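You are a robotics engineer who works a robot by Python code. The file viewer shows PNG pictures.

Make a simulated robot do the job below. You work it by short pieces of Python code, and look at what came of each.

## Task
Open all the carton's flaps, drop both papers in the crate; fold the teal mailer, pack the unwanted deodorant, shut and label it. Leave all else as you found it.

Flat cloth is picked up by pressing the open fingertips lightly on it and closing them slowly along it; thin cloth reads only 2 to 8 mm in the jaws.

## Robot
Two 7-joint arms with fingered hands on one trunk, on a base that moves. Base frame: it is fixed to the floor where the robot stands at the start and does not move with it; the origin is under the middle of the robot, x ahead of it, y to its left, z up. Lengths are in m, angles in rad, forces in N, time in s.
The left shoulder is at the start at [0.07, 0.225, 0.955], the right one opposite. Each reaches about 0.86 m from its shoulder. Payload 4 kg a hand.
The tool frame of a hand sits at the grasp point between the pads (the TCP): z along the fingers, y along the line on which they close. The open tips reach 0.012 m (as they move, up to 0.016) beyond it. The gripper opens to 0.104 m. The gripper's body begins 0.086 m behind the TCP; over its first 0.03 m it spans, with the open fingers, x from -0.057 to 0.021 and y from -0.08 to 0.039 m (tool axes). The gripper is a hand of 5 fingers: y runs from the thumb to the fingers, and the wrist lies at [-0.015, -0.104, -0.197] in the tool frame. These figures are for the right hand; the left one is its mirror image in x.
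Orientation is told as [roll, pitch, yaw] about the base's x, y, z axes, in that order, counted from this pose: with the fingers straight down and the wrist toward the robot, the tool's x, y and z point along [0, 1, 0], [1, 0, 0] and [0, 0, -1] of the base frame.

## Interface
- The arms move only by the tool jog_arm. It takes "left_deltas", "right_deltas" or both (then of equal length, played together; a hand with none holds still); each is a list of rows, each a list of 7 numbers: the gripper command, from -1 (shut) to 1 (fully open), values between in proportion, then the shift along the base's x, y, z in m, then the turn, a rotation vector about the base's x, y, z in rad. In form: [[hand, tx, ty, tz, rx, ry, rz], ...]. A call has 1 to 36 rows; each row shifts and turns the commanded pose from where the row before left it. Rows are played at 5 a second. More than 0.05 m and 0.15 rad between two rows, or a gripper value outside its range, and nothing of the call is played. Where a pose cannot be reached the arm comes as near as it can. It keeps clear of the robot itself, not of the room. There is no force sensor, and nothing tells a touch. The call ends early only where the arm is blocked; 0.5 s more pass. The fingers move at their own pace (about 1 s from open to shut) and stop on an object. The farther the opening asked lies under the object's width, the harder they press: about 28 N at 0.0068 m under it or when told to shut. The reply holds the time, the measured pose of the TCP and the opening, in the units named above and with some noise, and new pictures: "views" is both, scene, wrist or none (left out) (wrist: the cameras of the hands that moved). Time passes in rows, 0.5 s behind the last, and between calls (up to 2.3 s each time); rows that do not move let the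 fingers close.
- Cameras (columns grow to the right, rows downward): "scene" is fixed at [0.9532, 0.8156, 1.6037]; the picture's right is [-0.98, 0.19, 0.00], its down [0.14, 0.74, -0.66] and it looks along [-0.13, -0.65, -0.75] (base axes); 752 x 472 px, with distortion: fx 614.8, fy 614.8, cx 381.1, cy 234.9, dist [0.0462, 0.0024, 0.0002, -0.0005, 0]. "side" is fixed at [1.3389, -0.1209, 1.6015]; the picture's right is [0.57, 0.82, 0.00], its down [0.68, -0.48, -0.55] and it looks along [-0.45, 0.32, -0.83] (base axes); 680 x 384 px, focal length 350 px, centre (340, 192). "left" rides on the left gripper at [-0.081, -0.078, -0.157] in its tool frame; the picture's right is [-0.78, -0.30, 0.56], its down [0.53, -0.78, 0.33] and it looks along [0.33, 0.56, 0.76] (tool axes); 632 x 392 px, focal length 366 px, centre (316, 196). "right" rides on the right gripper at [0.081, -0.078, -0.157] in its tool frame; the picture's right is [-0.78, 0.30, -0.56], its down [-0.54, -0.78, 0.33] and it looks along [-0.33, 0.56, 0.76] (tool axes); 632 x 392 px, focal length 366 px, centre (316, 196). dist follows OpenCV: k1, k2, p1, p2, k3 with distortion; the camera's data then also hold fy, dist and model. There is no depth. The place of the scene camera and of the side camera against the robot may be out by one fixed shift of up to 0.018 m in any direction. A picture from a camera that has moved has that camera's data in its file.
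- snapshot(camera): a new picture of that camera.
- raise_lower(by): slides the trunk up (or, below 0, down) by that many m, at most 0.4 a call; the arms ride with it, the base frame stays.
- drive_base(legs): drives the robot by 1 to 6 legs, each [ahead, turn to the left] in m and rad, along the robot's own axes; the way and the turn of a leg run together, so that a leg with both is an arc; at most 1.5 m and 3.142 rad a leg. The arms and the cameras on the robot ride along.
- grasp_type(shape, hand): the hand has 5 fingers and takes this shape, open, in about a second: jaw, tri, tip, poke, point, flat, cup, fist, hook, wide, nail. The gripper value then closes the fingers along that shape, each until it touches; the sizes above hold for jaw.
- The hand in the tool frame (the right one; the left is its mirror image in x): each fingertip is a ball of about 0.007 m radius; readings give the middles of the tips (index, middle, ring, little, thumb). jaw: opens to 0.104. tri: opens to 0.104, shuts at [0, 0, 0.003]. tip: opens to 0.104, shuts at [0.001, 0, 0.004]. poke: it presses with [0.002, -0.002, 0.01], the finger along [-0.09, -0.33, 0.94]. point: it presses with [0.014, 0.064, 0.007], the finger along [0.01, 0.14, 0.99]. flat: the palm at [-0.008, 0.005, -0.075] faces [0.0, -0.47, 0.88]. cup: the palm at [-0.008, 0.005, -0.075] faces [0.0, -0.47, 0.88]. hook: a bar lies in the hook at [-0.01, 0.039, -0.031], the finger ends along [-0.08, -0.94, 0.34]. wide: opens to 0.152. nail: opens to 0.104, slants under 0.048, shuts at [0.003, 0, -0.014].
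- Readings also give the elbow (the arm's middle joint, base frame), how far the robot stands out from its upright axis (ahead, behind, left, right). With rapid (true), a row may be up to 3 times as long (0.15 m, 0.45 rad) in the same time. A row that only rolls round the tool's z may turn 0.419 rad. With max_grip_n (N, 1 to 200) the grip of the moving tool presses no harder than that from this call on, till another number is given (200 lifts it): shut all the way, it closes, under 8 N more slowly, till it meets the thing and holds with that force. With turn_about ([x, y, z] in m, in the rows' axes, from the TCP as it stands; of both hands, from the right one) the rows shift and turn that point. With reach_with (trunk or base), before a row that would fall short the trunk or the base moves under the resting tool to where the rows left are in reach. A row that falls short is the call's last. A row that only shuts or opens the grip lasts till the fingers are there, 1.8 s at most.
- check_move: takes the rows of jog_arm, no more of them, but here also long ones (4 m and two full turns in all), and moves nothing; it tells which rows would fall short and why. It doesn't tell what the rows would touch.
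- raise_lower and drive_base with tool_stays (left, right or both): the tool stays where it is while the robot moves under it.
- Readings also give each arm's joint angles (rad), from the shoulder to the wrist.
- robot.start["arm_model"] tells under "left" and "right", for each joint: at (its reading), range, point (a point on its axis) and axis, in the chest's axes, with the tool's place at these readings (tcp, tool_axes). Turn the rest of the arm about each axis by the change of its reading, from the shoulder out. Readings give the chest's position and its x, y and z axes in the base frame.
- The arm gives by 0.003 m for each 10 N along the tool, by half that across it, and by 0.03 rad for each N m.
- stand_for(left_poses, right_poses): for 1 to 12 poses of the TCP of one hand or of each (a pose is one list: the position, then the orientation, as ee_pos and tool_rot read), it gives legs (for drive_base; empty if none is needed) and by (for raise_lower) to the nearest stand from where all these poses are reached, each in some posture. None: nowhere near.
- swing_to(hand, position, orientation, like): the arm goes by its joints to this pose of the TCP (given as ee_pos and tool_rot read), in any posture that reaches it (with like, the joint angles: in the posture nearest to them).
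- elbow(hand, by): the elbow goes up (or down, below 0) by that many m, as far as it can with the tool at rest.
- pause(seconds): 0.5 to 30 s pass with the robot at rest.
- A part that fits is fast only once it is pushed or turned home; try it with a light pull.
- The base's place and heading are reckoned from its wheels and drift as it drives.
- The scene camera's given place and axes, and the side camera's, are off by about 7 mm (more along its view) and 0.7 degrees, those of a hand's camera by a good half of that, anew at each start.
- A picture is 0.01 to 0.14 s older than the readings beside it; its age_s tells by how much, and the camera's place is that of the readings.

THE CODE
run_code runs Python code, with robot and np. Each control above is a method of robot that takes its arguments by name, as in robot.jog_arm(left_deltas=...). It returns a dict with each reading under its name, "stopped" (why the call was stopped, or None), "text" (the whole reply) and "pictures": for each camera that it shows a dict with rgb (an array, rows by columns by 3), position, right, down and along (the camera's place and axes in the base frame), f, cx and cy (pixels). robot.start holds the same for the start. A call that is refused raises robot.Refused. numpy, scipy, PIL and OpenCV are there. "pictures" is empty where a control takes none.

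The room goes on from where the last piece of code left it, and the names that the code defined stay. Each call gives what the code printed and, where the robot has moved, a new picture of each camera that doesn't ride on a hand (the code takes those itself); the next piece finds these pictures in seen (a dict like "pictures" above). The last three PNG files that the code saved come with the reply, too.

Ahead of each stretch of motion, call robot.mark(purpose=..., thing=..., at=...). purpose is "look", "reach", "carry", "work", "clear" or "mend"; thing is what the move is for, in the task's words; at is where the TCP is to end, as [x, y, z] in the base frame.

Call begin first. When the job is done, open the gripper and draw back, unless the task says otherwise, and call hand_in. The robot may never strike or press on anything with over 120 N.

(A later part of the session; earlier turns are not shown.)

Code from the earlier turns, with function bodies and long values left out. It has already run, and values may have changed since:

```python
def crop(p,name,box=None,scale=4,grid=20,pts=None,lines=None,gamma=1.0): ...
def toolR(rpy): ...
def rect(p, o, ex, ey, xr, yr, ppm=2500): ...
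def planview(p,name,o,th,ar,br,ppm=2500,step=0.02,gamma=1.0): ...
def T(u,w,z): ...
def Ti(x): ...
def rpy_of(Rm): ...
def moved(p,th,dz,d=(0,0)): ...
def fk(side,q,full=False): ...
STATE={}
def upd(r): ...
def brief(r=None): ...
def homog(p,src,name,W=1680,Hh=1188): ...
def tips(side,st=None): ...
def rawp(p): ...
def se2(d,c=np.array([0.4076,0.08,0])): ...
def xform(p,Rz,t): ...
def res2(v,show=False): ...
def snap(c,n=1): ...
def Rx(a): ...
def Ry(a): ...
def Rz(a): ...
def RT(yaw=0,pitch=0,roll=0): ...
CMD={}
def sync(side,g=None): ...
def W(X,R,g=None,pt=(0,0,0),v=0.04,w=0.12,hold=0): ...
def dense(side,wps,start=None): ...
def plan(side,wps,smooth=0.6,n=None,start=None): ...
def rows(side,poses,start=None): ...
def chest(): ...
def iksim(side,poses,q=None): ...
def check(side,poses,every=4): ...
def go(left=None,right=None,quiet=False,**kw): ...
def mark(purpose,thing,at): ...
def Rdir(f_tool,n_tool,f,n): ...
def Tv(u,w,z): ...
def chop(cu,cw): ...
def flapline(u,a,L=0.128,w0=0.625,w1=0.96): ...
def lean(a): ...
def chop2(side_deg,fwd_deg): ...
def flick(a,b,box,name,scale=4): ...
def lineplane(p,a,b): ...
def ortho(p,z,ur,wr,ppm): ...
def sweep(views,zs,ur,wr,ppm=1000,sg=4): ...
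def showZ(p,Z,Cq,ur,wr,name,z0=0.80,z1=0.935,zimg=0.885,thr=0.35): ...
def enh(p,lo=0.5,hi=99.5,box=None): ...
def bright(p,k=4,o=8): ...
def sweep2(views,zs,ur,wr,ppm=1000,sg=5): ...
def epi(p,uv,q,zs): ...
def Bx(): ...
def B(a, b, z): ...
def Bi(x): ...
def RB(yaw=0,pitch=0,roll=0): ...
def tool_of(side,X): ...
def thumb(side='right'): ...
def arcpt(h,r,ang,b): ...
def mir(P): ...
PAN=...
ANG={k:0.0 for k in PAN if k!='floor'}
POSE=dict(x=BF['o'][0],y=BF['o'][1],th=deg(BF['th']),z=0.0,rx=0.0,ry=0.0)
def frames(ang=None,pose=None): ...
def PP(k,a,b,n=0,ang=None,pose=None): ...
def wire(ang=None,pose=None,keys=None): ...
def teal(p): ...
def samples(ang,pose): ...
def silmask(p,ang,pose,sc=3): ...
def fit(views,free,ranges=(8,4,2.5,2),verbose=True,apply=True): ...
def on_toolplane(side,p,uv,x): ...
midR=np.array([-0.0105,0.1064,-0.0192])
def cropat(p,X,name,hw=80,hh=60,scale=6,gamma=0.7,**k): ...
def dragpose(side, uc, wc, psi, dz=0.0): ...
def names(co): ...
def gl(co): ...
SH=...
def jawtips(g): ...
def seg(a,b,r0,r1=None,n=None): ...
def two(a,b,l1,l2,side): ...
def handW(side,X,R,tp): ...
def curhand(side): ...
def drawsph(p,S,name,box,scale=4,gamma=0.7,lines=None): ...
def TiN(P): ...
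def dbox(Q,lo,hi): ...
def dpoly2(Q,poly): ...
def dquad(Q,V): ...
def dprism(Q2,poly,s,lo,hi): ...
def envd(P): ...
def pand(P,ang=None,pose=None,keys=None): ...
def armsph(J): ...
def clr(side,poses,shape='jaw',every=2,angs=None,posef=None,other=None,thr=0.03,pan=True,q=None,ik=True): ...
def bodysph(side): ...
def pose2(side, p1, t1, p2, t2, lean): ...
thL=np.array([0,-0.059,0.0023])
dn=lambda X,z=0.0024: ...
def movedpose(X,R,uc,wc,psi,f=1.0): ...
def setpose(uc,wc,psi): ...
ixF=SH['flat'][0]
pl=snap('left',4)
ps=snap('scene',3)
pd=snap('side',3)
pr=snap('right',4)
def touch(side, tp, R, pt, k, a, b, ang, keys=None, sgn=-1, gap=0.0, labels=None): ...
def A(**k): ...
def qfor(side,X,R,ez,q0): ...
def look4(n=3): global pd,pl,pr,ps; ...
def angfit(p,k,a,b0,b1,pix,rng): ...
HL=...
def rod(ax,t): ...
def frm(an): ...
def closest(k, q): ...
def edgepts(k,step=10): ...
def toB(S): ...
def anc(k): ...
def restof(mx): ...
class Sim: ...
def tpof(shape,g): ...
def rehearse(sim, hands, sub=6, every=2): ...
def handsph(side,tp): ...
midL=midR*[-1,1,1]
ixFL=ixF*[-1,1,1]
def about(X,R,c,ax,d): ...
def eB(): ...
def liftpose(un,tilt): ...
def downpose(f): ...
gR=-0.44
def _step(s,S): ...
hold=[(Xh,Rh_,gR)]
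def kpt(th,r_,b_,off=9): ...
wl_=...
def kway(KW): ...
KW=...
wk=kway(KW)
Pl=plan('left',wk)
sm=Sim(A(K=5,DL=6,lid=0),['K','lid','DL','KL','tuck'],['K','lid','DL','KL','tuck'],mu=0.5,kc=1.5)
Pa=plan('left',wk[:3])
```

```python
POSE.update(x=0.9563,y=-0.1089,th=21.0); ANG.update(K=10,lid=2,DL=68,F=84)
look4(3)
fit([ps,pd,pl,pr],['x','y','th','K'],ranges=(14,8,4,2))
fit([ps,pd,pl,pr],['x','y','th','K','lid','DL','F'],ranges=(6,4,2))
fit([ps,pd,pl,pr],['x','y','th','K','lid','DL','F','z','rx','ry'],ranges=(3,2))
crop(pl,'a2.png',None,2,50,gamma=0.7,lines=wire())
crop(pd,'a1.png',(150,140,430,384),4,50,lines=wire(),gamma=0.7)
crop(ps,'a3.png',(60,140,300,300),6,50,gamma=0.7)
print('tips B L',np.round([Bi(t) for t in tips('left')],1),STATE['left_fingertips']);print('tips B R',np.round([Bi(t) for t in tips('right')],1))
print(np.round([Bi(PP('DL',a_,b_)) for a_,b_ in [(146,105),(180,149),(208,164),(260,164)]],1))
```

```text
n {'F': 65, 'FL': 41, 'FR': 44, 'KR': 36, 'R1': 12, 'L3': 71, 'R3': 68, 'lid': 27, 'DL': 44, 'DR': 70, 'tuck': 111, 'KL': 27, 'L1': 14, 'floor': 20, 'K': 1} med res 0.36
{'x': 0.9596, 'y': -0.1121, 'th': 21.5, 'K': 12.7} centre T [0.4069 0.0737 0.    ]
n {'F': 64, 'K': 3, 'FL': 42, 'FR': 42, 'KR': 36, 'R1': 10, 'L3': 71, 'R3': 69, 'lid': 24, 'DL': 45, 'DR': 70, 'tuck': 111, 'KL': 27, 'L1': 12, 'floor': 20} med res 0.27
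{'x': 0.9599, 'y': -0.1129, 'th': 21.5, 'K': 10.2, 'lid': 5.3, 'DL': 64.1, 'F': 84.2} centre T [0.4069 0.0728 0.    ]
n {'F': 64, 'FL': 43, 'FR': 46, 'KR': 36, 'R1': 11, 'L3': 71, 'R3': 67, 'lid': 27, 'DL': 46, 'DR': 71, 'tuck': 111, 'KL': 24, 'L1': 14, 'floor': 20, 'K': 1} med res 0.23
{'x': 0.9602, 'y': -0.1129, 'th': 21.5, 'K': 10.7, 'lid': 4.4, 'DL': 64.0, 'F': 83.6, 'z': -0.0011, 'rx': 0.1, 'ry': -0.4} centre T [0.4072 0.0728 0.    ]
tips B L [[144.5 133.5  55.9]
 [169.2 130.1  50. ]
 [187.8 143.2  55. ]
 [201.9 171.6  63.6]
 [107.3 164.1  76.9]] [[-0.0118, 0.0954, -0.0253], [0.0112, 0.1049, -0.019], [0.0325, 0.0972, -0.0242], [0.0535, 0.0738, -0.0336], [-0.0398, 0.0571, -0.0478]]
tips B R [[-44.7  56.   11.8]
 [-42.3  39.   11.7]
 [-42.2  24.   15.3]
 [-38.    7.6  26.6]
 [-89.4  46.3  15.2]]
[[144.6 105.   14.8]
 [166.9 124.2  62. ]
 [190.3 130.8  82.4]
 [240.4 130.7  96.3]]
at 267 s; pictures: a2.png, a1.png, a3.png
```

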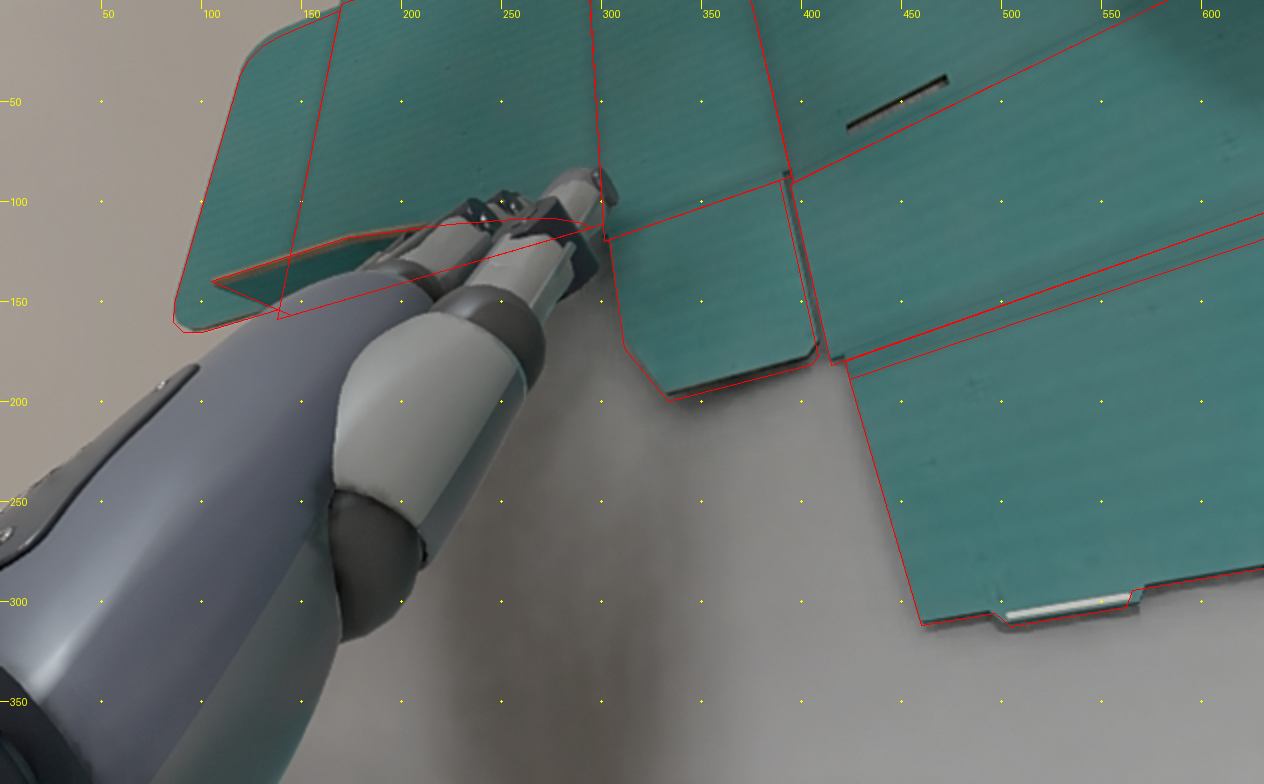

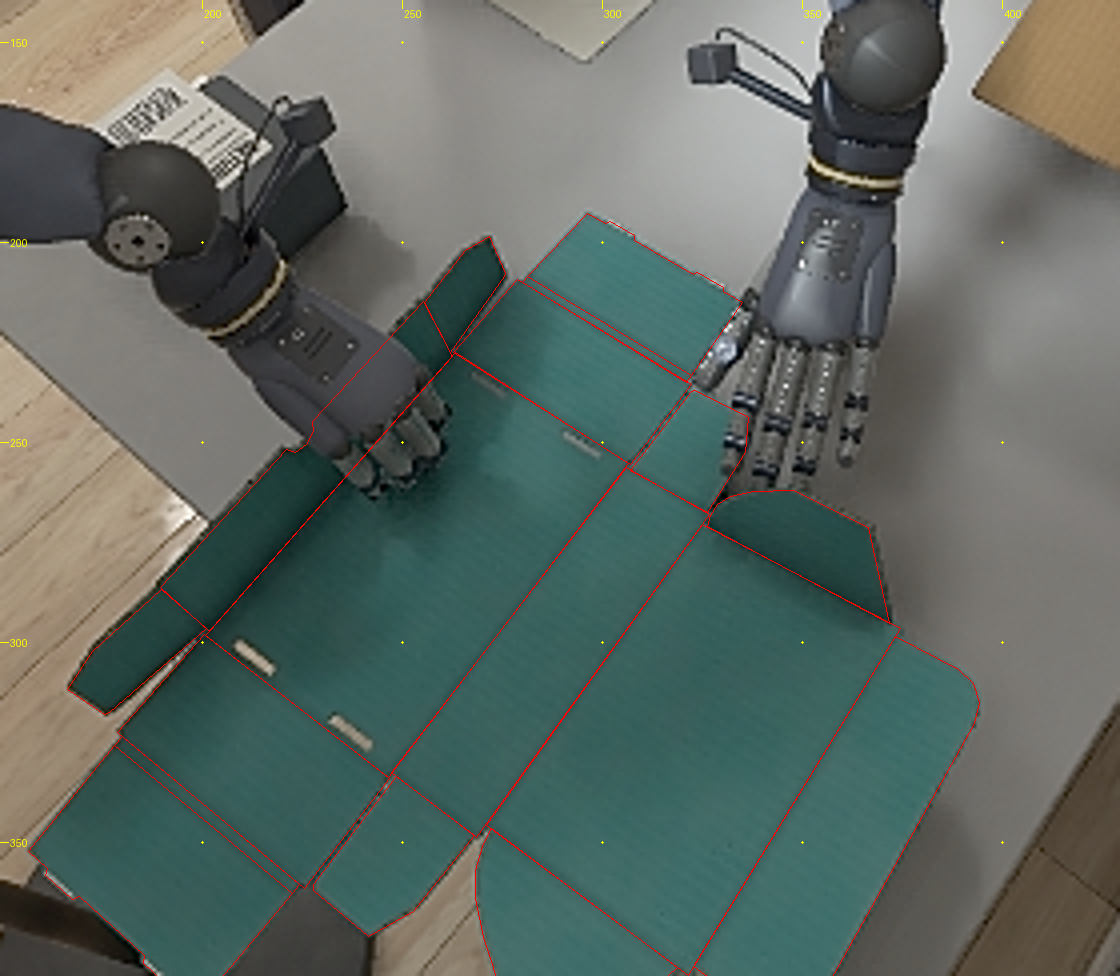

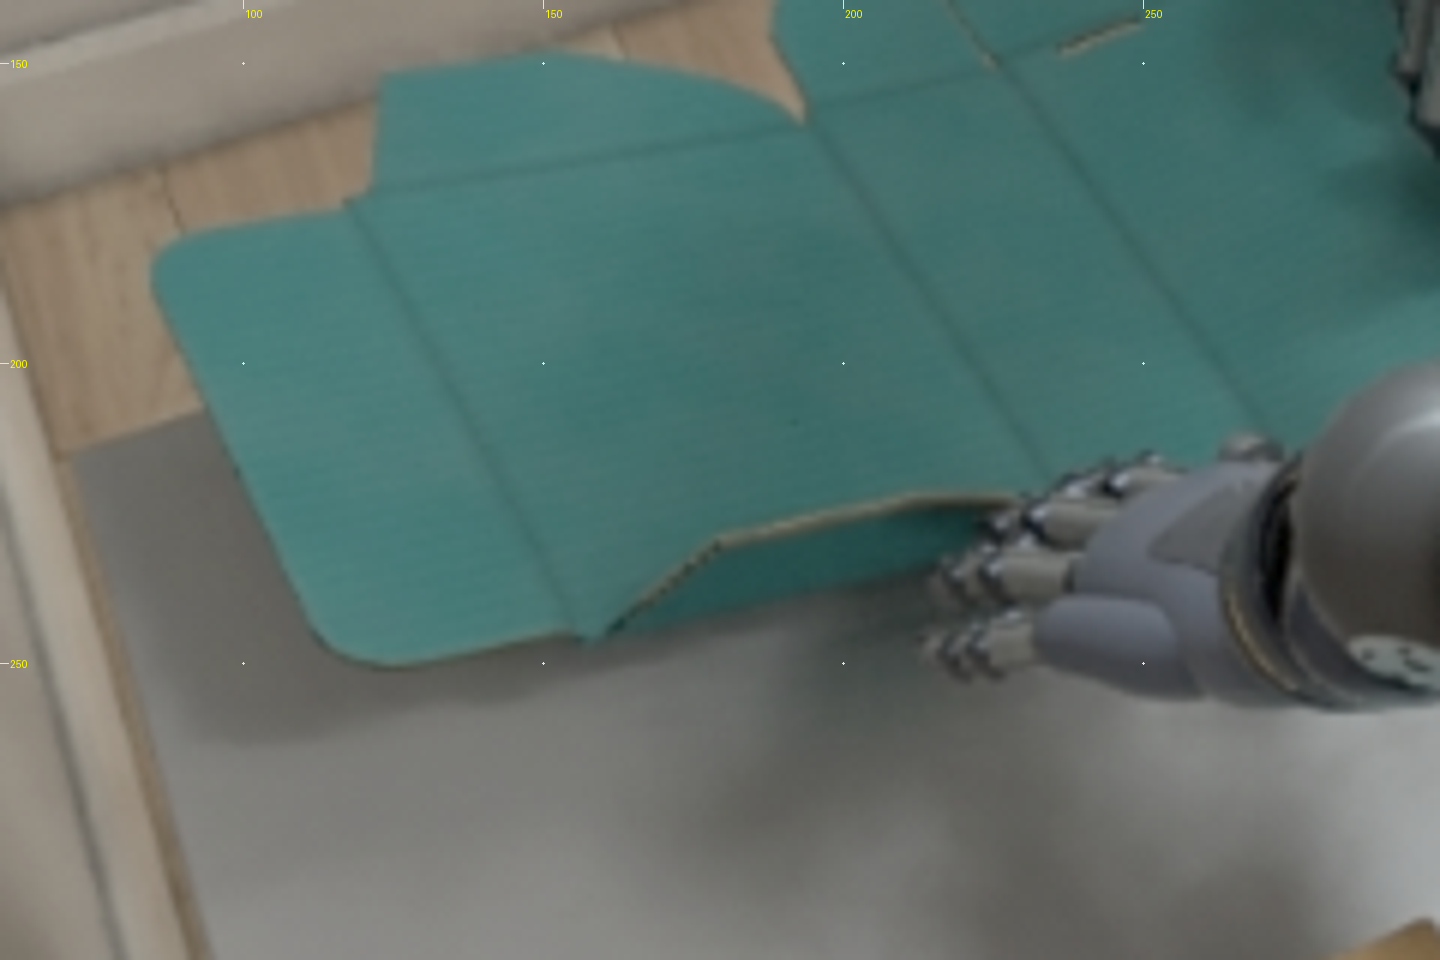

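```python
POSE.update(z=0.0,rx=0.0,ry=0.0)
def kof(mx): return float(np.interp(mx,[0,9,14,20,35,57,90,131,180],[6.2,6.2,4.9,4.0,2.9,2.2,1.85,1.64,1.6]))
_src_old=Sim.step
def _step(s,S):
    if not hasattr(s,'mx'): s.mx={f:float(np.interp(abs(s.rest[f]),[0,0.1,25,66,83,103],[0,10,57,131,153,180])) for f in s.free}
    kk=np.array([kof(s.mx[f])*HL[f] for f in s.free])
    for it in range(60):
        Fr=frm(s.an); C_=s.contacts(Fr,S)
        g=-kk*np.radians([s.an[f]-s.rest[f] for f in s.free]); Hh=np.diag(kk); out=[]
        for i,f in enumerate(s.free):
            if f in ('F','K') and s.an[f]>148: g[i]-=8000*np.radians(s.an[f]-148); Hh[i,i]+=8000
        for k,k2,j,P_,n,pen,kc,cp in C_:
            J=s.jac(Fr,k,P_)-s.jac(Fr,k2,P_); Jn=n@J; f=kc*pen*n; g=g+kc*pen*Jn; Hh=Hh+kc*np.outer(Jn,Jn)
            if s.mu>0 and s.Fprev is not None:
                Pp=s.Fprev[k][1]+s.Fprev[k][0]@cp; u=P_-Pp
                if k2 is None: u=u-(S[j,:3]-s.prev[j,:3])
                else: u=u-(P_-(s.Fprev[k2][1]+s.Fprev[k2][0]@((P_-Fr[k2][1])@Fr[k2][0])))
                u=u-n*(u@n); c=s.mu*kc*pen/(np.linalg.norm(u)+0.08); Jt=J-np.outer(n,Jn)
                g=g-c*(u@Jt); Hh=Hh+c*Jt.T@Jt; f=f-c*u
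            out.append((k,k2,j,P_,f))
        d=np.degrees(np.linalg.solve(Hh,g)); m=np.abs(d).max(); d*=min(1,(1.0 if it<10 else 0.3)/(m+1e-9))*(1 if it<6 else 0.5)
        for f,x in zip(s.free,d): s.an[f]+=x
        if m<0.01: break
    for f in s.free:
        s.mx[f]=max(s.mx[f],abs(s.an[f])); r_=restof(s.an[f])
        if s.an[f]>s.rest[f] and r_>s.rest[f]: s.rest[f]=r_
        if s.an[f]<s.rest[f]-70: s.rest[f]=s.an[f]+70
    s.prev=S.copy(); s.Fprev=frm(s.an); s.out=out
Sim.step=_step
Xh=np.array(STATE['right_ee_pos']); Rh_=toolR(STATE['right_tool_rot']); hold=[(Xh,Rh_,gR)]
print(np.round(Bi(CMD['left'][0]+CMD['left'][1]@midL),1))
w1=[W(B(178,128,22),RB(-72,-4,0),pt=midL,v=0.010),W(B(188,116,9),RB(-70,-5,0),pt=midL,v=0.008),W(B(192,86,8.6),RB(-70,-5,0),pt=midL,v=0.008)]
KW=[(24,96,88,-74,-5,0,15),(44,90,90,-84,-4,0,12),(68,85,92,-98,-6,0,10),(92,81,94,-108,-8,0,9),(118,78,95,-112,-8,0,9),(140,74,95,-110,-6,0,9),(155,72,95,-108,-4,0,9)]
w2=[W(kpt(t_,r_,b_,o_),RB(y_,pi_,ro_),pt=ixFL,v=0.016 if i<len(KW)-1 else 0.008,w=0.1) for i,(t_,r_,b_,y_,pi_,ro_,o_) in enumerate(KW)]
Pl=plan('left',w1+w2); print(len(Pl))
for mu in (0.3,0.8):
    sm=Sim(A(),['K','lid','DL','KL','tuck'],['K','lid','DL','KL','tuck'],mu=mu,kc=1.5); sm.rest.update(K=0,DL=29,lid=0)
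    res_=rehearse(sm,[('left',Pl,'flat'),('right',hold,'jaw')],every=2)
clr('left',Pl,'flat',every=2,thr=0.04,pan=False,other=bodysph('right'))
```

```text
[165.9 126.2  50.3]
26
0 K 5 lid 1 DL 57 KL 0 tuck 0 | F [ 2  0 -2] DL/Lmiddle 3
2 K 0 lid 0 DL 29 KL 0 tuck 0 | F [0 0 0] 
4 K -2 lid -1 DL 26 KL 0 tuck 0 | F [0 0 0] DL/Lring 0
6 K -3 lid -2 DL 25 KL 0 tuck 0 | F [ 0  0 -1] DL/Lring 0
8 K -2 lid -1 DL 26 KL 0 tuck 0 | F [0 0 0] DL/Llittle 0
10 K 0 lid 0 DL 29 KL 0 tuck 0 | F [0 0 0] 
12 K 0 lid 0 DL 29 KL 0 tuck 0 | F [0 0 0] 
14 K 0 lid 0 DL 29 KL 0 tuck 0 | F [0 0 0] 
16 K 0 lid 0 DL 29 KL 0 tuck 0 | F [0 0 0] 
18 K 0 lid 0 DL 29 KL 0 tuck 0 | F [0 0 0] 
20 K 0 lid 0 DL 29 KL 0 tuck 0 | F [0 0 0] 
22 K 0 lid 0 DL 29 KL 0 tuck 0 | F [0 0 0] 
24 K 0 lid 0 DL 29 KL 0 tuck 0 | F [0 0 0] 
25 K 0 lid 0 DL 29 KL 0 tuck 0 | F [0 0 0] 
rest {'K': 0, 'lid': 0, 'DL': 29, 'KL': 0, 'tuck': 0}
0 K 5 lid 1 DL 57 KL 0 tuck 0 | F [ 2  0 -2] DL/Lmiddle 3
2 K 0 lid 0 DL 29 KL 0 tuck 0 | F [0 0 0] 
4 K -2 lid -1 DL 26 KL 0 tuck 0 | F [0 0 0] DL/Lring 0
6 K -3 lid -2 DL 25 KL 0 tuck 0 | F [ 0  0 -1] DL/Lring 0, DL/Llittle 0
8 K -2 lid -1 DL 26 KL 0 tuck 0 | F [0 0 0] DL/Llittle 0
10 K 0 lid 0 DL 29 KL 0 tuck 0 | F [0 0 0] 
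12 K 0 lid 0 DL 29 KL 0 tuck 0 | F [0 0 0] 
14 K 0 lid 0 DL 29 KL 0 tuck 0 | F [0 0 0] 
16 K 0 lid 0 DL 29 KL 0 tuck 0 | F [0 0 0] 
18 K 0 lid 0 DL 29 KL 0 tuck 0 | F [0 0 0] 
20 K 0 lid 0 DL 29 KL 0 tuck 0 | F [0 0 0] 
22 K 0 lid 0 DL 29 KL 0 tuck 0 | F [0 0 0] 
24 K 0 lid 0 DL 29 KL 0 tuck 0 | F [0 0 0] 
25 K 0 lid 0 DL 29 KL 0 tuck 0 | F [0 0 0] 
rest {'K': 0, 'lid': 0, 'DL': 29, 'KL': 0, 'tuck': 0}
0 [0.517 0.308 0.776] q [ 0.96  0.25 -1.59  0.85  1.64 -0.45 -0.64] | 
2 [0.521 0.308 0.759] q [ 0.91  0.21 -1.54  0.76  1.69 -0.42 -0.73] | cflapR/arm 40
4 [0.526 0.304 0.741] q [ 0.86  0.14 -1.46  0.63  1.76 -0.41 -0.88] | cflapR/arm 31
6 [0.532 0.293 0.731] q [ 0.84  0.04 -1.36  0.44  1.84 -0.42 -1.06] | table/middle 3, cflapR/arm 34
8 [0.535 0.278 0.73 ] q [ 0.87 -0.13 -1.21  0.13  1.95 -0.49 -1.35] | table/middle 2
10 [0.541 0.266 0.737] q [ 0.87 -0.09 -1.26  0.24  1.87 -0.48 -1.23] IKERR 0.008 | 
12 [0.542 0.268 0.764] q [ 0.93 -0.11 -1.2   0.19  1.87 -0.66 -1.38] IKERR 0.005 | 
14 [0.536 0.267 0.783] q [ 0.96 -0.07 -1.19  0.25  1.87 -0.79 -1.49] IKERR 0.006 | 
16 [0.524 0.263 0.792] q [ 0.97 -0.07 -1.17  0.25  1.89 -0.92 -1.63] IKERR 0.011 | 
18 [0.503 0.258 0.791] q [ 0.96 -0.08 -1.17  0.25  1.89 -1.   -1.72] IKERR 0.012 | 
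20 [0.477 0.255 0.782] q [ 0.95 -0.14 -1.16  0.15  1.89 -1.02 -1.8 ] IKERR 0.003 | 
22 [0.455 0.256 0.767] q [ 0.87 -0.01 -1.24  0.48  1.81 -0.9  -1.57] | other/index 38
24 [0.446 0.257 0.758] q [ 0.85  0.02 -1.28  0.56  1.77 -0.85 -1.48] | other/index 33
25 [0.445 0.257 0.757] q [ 0.85  0.02 -1.28  0.57  1.77 -0.85 -1.47] | other/index 33
at 267 s; pictures: none, as the robot has not moved
```

```python
import inspect, time
import dis
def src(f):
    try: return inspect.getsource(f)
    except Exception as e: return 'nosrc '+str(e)
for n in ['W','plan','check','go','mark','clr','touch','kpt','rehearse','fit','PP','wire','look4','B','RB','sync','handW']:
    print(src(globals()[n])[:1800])
look4()
print({k:(v if k!='x' else 0) for k,v in PAN.items()})
print(POSE)
```

```text
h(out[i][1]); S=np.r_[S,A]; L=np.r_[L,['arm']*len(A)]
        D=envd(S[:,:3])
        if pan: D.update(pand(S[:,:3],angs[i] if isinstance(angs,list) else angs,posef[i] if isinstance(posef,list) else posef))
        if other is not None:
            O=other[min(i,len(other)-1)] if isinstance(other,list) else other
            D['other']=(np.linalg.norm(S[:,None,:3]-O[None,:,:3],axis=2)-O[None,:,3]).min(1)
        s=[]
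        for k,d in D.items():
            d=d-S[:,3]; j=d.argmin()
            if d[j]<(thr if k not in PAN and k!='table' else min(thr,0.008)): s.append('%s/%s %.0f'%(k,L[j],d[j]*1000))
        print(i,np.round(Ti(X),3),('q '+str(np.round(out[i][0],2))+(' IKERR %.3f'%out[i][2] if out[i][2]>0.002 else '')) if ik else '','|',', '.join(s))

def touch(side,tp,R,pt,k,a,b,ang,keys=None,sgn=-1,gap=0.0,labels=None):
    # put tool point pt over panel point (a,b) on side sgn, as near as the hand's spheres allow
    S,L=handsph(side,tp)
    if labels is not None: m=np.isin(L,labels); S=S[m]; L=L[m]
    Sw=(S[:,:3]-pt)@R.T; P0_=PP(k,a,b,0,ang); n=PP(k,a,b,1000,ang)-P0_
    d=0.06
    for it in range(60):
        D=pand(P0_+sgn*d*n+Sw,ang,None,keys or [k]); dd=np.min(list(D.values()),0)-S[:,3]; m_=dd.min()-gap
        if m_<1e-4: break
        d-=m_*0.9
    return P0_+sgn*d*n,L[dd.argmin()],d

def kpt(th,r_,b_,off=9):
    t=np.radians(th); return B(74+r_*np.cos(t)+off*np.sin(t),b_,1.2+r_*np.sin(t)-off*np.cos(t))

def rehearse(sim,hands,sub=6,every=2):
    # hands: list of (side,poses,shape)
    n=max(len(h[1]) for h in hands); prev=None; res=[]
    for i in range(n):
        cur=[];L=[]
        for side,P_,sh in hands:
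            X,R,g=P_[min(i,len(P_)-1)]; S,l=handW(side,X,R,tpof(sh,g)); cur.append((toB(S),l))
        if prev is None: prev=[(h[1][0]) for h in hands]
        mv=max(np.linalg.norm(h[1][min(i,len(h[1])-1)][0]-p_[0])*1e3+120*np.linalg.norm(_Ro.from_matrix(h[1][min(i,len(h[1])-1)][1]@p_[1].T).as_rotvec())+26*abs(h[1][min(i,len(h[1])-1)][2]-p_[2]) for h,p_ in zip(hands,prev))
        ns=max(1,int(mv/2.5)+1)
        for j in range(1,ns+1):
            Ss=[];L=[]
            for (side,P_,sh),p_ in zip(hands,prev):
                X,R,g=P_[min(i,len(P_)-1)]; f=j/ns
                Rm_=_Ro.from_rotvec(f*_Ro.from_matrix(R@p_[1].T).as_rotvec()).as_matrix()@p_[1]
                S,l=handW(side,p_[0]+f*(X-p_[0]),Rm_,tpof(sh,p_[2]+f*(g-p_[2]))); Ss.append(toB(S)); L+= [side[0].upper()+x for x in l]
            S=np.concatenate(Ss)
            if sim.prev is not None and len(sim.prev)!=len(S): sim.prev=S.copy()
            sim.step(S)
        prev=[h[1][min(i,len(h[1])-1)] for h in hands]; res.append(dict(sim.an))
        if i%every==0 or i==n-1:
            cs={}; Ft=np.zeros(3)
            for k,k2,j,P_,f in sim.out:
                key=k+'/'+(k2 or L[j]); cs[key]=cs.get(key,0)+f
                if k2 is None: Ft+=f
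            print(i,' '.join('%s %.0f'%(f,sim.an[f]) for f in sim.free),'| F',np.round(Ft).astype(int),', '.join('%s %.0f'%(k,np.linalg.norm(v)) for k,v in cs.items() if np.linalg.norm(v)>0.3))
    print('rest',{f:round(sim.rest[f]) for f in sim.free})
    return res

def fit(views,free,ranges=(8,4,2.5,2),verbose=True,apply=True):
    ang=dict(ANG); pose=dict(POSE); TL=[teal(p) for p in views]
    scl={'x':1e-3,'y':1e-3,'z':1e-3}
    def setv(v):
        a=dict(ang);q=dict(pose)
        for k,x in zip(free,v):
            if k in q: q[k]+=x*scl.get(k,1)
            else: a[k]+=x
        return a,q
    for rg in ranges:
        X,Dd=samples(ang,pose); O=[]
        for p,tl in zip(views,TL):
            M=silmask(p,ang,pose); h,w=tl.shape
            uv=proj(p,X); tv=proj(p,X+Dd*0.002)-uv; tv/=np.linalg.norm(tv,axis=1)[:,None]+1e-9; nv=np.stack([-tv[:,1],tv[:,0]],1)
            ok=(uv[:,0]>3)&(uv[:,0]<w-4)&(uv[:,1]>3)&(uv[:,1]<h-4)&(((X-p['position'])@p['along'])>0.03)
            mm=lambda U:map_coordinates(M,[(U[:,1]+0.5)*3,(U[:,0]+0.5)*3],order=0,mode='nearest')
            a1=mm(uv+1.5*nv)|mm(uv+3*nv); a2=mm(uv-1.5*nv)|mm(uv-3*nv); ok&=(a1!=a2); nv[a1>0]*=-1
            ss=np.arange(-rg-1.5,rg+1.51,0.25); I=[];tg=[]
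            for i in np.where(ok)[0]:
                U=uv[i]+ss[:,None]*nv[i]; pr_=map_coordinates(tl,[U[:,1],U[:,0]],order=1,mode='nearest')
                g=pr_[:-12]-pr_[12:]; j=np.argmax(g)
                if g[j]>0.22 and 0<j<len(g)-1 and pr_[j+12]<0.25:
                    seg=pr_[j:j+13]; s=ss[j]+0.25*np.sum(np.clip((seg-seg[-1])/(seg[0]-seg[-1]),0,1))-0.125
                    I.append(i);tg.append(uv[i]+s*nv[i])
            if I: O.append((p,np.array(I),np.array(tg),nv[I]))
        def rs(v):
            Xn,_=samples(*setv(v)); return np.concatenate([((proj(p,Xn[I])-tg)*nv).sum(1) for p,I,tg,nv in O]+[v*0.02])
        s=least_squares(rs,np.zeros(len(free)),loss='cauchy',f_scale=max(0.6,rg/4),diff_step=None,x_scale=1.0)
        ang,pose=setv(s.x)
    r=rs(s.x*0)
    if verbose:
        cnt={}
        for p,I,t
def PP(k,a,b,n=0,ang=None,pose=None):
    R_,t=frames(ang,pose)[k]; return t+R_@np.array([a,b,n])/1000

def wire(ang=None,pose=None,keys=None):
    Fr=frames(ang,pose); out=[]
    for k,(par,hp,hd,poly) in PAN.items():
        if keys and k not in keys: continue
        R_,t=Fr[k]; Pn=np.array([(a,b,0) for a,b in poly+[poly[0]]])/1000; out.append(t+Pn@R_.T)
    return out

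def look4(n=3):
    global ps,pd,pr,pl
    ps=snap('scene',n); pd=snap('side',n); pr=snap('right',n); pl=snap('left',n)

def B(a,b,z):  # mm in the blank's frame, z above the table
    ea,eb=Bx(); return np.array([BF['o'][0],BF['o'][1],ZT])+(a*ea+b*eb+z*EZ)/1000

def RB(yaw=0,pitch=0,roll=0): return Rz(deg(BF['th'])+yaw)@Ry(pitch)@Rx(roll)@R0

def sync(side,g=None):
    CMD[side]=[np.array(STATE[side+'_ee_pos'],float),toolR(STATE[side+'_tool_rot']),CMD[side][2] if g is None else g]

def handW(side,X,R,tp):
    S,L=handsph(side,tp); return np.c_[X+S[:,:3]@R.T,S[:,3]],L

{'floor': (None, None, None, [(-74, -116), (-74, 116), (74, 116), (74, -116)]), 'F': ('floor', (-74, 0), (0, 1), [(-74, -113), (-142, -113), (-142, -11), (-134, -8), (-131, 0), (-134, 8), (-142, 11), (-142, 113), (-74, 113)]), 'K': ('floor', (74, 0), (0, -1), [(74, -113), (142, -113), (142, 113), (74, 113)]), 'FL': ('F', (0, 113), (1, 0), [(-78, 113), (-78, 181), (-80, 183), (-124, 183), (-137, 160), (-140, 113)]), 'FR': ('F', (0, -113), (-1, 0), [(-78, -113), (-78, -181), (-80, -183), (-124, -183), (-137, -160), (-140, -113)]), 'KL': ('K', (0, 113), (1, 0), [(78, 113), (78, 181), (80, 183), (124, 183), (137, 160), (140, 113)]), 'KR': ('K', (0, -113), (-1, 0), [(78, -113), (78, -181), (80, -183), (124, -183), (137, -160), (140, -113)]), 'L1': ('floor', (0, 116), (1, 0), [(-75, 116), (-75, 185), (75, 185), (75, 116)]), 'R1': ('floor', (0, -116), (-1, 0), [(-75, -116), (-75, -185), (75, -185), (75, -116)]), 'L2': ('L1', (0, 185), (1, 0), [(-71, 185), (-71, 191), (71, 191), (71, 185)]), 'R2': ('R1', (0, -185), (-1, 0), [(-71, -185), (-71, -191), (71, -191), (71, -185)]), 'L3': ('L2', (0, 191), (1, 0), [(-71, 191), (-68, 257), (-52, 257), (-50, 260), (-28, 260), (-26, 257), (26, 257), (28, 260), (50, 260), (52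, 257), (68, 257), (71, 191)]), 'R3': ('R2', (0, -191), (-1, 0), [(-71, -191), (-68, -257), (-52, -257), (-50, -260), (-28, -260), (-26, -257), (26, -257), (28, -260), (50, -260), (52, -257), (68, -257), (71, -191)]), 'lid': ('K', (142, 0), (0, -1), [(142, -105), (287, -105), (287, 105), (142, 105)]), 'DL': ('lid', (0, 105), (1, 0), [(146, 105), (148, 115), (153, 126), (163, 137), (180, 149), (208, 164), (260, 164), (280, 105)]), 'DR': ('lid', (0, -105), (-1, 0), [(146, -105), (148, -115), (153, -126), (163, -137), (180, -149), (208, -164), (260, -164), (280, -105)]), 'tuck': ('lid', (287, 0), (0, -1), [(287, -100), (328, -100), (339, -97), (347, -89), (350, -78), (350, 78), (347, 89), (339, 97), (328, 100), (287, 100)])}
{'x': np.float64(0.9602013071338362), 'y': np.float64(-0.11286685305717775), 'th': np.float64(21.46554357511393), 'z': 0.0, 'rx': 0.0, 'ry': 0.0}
at 267 s; pictures: none, as the robot has not moved
```

```python
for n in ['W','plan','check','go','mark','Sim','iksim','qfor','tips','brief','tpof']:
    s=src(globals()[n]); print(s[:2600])
crop(ps,'a.png',None,1.5,0,lines=wire())
crop(pd,'b.png',None,1.6,0,lines=wire())
crop(pl,'c.png',None,1.6,0,lines=wire())
```

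```text
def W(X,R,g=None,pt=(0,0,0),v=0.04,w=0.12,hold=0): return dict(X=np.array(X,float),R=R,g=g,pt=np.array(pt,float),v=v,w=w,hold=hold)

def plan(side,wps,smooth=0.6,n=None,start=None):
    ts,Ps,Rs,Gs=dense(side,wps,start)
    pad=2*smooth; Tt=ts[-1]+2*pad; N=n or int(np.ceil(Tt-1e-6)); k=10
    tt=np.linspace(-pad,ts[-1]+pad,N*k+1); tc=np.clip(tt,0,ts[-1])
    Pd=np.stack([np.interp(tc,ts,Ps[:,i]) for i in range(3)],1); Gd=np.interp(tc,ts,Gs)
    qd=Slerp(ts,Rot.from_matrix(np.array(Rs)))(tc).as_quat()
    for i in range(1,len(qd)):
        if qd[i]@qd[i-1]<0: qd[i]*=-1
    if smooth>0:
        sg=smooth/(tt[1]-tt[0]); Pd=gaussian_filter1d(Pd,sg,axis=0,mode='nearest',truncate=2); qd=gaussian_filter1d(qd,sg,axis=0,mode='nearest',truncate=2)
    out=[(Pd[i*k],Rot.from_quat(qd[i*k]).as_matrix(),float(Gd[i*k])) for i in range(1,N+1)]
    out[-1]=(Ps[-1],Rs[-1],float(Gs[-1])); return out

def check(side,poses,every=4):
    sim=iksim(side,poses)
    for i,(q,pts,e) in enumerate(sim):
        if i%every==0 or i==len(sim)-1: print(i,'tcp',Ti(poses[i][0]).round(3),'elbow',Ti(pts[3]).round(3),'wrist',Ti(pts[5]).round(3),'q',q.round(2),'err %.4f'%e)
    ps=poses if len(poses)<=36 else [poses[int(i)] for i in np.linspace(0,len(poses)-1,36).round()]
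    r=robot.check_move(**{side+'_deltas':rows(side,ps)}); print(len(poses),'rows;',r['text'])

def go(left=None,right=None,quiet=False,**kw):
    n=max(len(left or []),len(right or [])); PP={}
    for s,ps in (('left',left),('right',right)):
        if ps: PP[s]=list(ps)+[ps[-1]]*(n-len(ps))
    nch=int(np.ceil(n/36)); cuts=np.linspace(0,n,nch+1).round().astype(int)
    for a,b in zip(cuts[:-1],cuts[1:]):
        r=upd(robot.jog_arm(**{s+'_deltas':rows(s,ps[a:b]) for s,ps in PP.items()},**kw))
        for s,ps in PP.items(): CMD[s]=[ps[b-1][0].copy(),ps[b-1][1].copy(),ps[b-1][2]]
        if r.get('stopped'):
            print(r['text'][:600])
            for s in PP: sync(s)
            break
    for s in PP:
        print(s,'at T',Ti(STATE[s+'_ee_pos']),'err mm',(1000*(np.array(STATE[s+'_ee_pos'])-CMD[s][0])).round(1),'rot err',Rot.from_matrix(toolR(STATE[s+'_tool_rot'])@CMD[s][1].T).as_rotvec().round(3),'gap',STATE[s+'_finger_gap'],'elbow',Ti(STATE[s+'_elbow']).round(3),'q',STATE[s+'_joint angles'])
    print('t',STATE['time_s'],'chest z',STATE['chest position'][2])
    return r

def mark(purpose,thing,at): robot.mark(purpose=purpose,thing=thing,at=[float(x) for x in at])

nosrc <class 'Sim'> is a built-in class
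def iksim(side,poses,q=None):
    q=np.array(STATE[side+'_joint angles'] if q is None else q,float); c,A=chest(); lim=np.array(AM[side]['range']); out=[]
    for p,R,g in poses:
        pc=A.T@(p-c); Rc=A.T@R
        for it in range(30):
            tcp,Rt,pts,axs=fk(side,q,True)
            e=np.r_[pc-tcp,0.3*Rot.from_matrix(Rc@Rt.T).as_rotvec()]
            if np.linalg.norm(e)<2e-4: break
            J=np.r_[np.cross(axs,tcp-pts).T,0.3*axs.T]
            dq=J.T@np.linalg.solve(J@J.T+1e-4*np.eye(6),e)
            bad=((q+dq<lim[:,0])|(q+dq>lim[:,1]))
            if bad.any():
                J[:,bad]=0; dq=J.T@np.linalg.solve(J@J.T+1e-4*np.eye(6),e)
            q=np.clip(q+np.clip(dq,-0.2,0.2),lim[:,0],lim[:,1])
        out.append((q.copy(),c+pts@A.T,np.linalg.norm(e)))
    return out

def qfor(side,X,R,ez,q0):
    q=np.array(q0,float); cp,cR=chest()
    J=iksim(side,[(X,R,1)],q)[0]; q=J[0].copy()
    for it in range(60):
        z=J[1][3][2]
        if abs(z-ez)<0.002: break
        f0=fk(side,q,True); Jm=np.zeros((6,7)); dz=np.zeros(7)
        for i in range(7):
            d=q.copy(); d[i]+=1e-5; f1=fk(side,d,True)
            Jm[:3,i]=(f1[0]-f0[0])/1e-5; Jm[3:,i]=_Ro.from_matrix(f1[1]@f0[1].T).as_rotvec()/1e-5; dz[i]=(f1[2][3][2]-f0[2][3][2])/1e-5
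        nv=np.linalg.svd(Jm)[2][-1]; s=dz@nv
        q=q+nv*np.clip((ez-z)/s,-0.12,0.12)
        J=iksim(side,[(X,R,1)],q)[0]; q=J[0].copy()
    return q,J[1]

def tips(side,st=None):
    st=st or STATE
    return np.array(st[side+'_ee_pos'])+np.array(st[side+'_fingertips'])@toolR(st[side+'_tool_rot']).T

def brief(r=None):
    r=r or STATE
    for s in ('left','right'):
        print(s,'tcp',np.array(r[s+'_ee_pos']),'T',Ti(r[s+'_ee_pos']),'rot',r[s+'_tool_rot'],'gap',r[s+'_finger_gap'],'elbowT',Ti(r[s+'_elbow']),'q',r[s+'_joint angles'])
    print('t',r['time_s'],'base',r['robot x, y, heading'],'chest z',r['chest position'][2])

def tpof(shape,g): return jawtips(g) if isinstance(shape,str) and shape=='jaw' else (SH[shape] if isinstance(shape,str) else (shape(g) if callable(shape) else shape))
at 267 s; pictures: a.png, b.png, c.png
```

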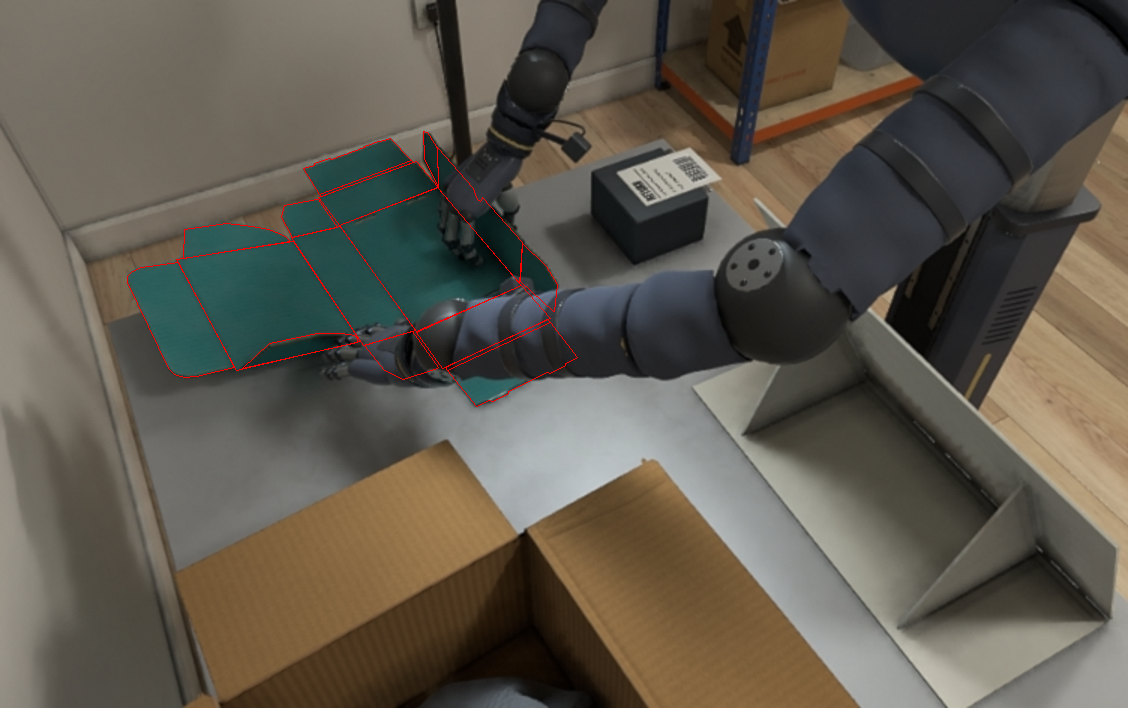

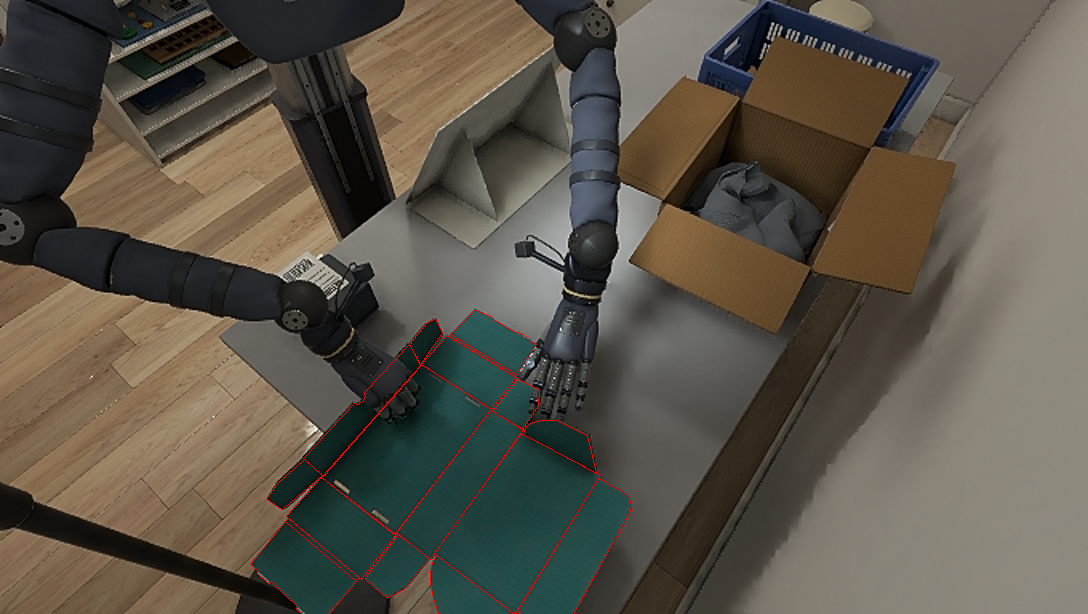

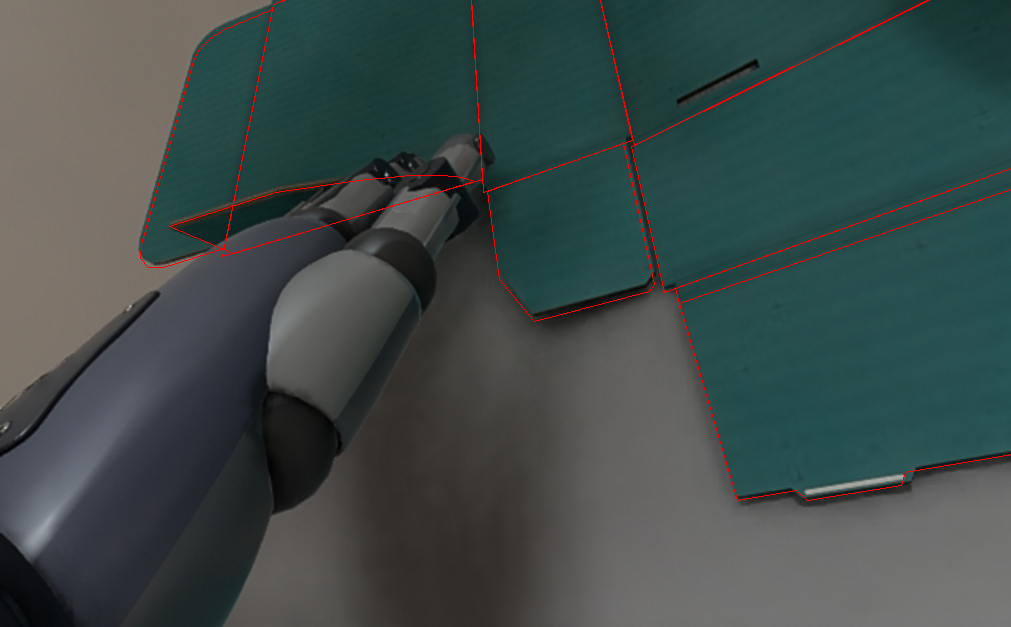

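```python
import types
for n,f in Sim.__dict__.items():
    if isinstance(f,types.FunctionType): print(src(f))
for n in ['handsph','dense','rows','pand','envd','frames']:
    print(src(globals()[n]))
print(SH); print(midL,ixFL,thL, midR, ixF)
brief()
print([Bi(x).round(0) for x in tips('left')]); print([Bi(x).round(0) for x in tips('right')])
```

```text
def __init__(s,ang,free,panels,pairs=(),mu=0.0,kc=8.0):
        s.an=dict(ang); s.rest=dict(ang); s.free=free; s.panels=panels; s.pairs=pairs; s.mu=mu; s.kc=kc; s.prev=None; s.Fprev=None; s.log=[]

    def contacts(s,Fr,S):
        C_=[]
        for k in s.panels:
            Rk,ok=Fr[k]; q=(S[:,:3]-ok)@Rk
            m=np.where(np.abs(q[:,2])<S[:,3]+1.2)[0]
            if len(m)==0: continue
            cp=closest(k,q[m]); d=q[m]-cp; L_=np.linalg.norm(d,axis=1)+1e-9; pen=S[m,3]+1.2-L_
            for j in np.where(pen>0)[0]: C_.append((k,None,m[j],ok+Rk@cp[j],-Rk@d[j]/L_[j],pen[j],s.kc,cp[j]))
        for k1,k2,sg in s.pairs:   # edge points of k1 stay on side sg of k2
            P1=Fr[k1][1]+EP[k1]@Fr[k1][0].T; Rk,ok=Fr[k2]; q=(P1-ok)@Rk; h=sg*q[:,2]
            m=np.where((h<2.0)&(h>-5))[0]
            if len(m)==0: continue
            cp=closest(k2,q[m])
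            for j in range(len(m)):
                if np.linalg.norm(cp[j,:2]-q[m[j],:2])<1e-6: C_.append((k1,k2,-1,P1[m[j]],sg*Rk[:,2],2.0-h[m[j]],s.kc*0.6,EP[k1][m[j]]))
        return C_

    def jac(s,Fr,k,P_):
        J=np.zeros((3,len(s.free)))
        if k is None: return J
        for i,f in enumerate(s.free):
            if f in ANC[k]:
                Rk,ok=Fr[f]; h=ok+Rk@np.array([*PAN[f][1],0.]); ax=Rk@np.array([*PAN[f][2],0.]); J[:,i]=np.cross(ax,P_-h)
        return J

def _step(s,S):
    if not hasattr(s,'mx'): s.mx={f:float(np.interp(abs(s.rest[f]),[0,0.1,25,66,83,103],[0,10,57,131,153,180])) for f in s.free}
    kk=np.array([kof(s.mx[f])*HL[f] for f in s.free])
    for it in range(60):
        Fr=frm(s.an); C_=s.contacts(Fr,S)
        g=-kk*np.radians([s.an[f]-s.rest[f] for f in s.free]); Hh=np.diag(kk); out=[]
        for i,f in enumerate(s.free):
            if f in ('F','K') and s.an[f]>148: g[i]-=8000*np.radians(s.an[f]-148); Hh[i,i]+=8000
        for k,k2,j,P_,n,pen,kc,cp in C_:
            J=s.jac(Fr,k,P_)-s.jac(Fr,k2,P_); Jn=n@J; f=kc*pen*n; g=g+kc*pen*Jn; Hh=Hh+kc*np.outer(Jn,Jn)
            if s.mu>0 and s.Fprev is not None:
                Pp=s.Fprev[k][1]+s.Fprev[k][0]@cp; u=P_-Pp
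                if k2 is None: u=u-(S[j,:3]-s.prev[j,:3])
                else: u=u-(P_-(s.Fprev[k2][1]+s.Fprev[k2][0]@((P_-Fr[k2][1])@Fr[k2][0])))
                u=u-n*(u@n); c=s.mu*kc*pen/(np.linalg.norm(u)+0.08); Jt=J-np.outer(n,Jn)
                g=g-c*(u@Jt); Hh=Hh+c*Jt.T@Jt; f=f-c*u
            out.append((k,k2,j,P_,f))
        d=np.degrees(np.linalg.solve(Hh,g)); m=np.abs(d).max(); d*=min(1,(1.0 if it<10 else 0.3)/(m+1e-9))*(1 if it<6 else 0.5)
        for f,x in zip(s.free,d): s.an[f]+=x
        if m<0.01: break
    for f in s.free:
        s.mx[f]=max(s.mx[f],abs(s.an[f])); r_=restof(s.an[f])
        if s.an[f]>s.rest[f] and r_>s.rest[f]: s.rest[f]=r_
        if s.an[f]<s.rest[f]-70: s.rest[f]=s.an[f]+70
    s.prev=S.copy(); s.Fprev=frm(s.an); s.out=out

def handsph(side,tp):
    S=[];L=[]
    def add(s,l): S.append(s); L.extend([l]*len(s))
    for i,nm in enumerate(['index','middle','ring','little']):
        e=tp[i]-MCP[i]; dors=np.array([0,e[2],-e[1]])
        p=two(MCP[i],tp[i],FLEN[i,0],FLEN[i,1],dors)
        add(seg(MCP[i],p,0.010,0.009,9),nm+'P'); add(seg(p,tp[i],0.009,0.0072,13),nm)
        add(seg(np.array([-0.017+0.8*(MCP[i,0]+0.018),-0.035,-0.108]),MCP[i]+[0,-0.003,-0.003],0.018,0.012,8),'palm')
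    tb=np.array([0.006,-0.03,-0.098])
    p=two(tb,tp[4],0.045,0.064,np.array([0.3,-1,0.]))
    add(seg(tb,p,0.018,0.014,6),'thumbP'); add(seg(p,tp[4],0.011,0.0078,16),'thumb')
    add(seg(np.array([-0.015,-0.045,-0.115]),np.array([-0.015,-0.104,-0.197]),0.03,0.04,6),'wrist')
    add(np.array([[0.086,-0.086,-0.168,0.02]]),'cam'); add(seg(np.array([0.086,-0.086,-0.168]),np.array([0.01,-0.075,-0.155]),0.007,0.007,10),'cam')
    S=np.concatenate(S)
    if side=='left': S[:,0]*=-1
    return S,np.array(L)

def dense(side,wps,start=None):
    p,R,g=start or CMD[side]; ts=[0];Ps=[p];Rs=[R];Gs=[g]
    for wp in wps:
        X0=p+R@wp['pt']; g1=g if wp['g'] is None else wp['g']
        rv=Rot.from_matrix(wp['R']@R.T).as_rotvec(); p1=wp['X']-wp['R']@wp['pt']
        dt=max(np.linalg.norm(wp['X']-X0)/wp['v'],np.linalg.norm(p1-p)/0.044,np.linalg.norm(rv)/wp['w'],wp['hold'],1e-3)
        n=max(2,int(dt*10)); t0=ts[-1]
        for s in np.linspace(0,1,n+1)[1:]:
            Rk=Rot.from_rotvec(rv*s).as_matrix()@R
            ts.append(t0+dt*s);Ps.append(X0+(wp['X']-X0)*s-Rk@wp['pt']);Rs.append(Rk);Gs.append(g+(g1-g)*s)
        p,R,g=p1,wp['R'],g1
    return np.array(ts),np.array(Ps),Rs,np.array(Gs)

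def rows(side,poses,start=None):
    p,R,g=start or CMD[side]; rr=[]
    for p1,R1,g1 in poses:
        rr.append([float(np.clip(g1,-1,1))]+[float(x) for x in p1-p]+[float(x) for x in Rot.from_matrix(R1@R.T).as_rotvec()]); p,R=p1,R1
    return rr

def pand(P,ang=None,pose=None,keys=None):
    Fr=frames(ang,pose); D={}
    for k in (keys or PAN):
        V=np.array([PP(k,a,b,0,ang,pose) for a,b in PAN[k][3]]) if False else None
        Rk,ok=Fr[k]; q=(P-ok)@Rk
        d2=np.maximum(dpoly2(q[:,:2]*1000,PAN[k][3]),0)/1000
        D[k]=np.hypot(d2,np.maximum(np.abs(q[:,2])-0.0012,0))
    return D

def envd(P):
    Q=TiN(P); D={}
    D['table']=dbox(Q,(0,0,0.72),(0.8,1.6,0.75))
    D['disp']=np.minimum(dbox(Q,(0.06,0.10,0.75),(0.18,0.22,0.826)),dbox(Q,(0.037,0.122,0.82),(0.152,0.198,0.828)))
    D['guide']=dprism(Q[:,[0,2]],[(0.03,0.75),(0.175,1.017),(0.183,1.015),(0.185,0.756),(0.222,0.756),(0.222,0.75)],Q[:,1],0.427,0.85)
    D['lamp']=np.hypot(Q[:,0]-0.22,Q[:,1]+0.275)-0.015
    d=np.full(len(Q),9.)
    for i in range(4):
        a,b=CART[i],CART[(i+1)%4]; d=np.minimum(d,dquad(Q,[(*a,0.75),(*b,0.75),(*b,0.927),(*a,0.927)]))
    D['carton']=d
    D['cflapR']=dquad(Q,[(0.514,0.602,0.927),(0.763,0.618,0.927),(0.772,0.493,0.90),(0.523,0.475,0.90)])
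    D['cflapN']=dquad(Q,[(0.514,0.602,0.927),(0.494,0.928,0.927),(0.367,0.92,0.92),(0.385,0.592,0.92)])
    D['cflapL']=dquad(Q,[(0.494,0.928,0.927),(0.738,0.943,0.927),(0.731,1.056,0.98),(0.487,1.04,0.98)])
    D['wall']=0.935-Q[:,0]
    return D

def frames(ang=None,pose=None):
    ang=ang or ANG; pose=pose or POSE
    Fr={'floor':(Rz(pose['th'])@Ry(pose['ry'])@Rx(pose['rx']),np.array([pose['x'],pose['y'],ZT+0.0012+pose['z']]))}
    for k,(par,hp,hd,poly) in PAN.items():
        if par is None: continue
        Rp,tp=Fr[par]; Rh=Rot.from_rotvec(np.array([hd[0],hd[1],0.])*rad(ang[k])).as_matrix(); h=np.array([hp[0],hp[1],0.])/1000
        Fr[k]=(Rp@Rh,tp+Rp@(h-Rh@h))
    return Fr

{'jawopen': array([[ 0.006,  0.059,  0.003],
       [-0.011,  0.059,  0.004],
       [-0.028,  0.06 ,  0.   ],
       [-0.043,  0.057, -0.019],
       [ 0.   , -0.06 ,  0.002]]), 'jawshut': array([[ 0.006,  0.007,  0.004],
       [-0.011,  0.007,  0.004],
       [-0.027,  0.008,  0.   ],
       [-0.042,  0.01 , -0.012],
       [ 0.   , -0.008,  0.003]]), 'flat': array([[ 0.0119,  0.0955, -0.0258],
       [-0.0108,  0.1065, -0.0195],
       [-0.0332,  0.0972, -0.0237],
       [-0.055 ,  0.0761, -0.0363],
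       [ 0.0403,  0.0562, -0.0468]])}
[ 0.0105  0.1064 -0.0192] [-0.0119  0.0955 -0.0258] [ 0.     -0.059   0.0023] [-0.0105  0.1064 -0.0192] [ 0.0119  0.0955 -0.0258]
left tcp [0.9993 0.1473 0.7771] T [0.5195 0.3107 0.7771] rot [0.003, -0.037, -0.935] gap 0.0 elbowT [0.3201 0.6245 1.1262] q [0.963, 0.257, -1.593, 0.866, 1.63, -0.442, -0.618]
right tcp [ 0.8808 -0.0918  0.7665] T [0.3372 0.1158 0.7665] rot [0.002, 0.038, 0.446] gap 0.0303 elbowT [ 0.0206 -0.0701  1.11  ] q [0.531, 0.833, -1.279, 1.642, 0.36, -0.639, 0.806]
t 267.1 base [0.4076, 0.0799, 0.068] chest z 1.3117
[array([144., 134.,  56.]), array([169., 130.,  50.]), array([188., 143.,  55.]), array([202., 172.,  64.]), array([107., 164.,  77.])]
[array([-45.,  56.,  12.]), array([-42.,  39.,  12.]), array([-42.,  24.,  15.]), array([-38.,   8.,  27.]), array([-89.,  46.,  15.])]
at 267 s; pictures: none, as the robot has not moved
```

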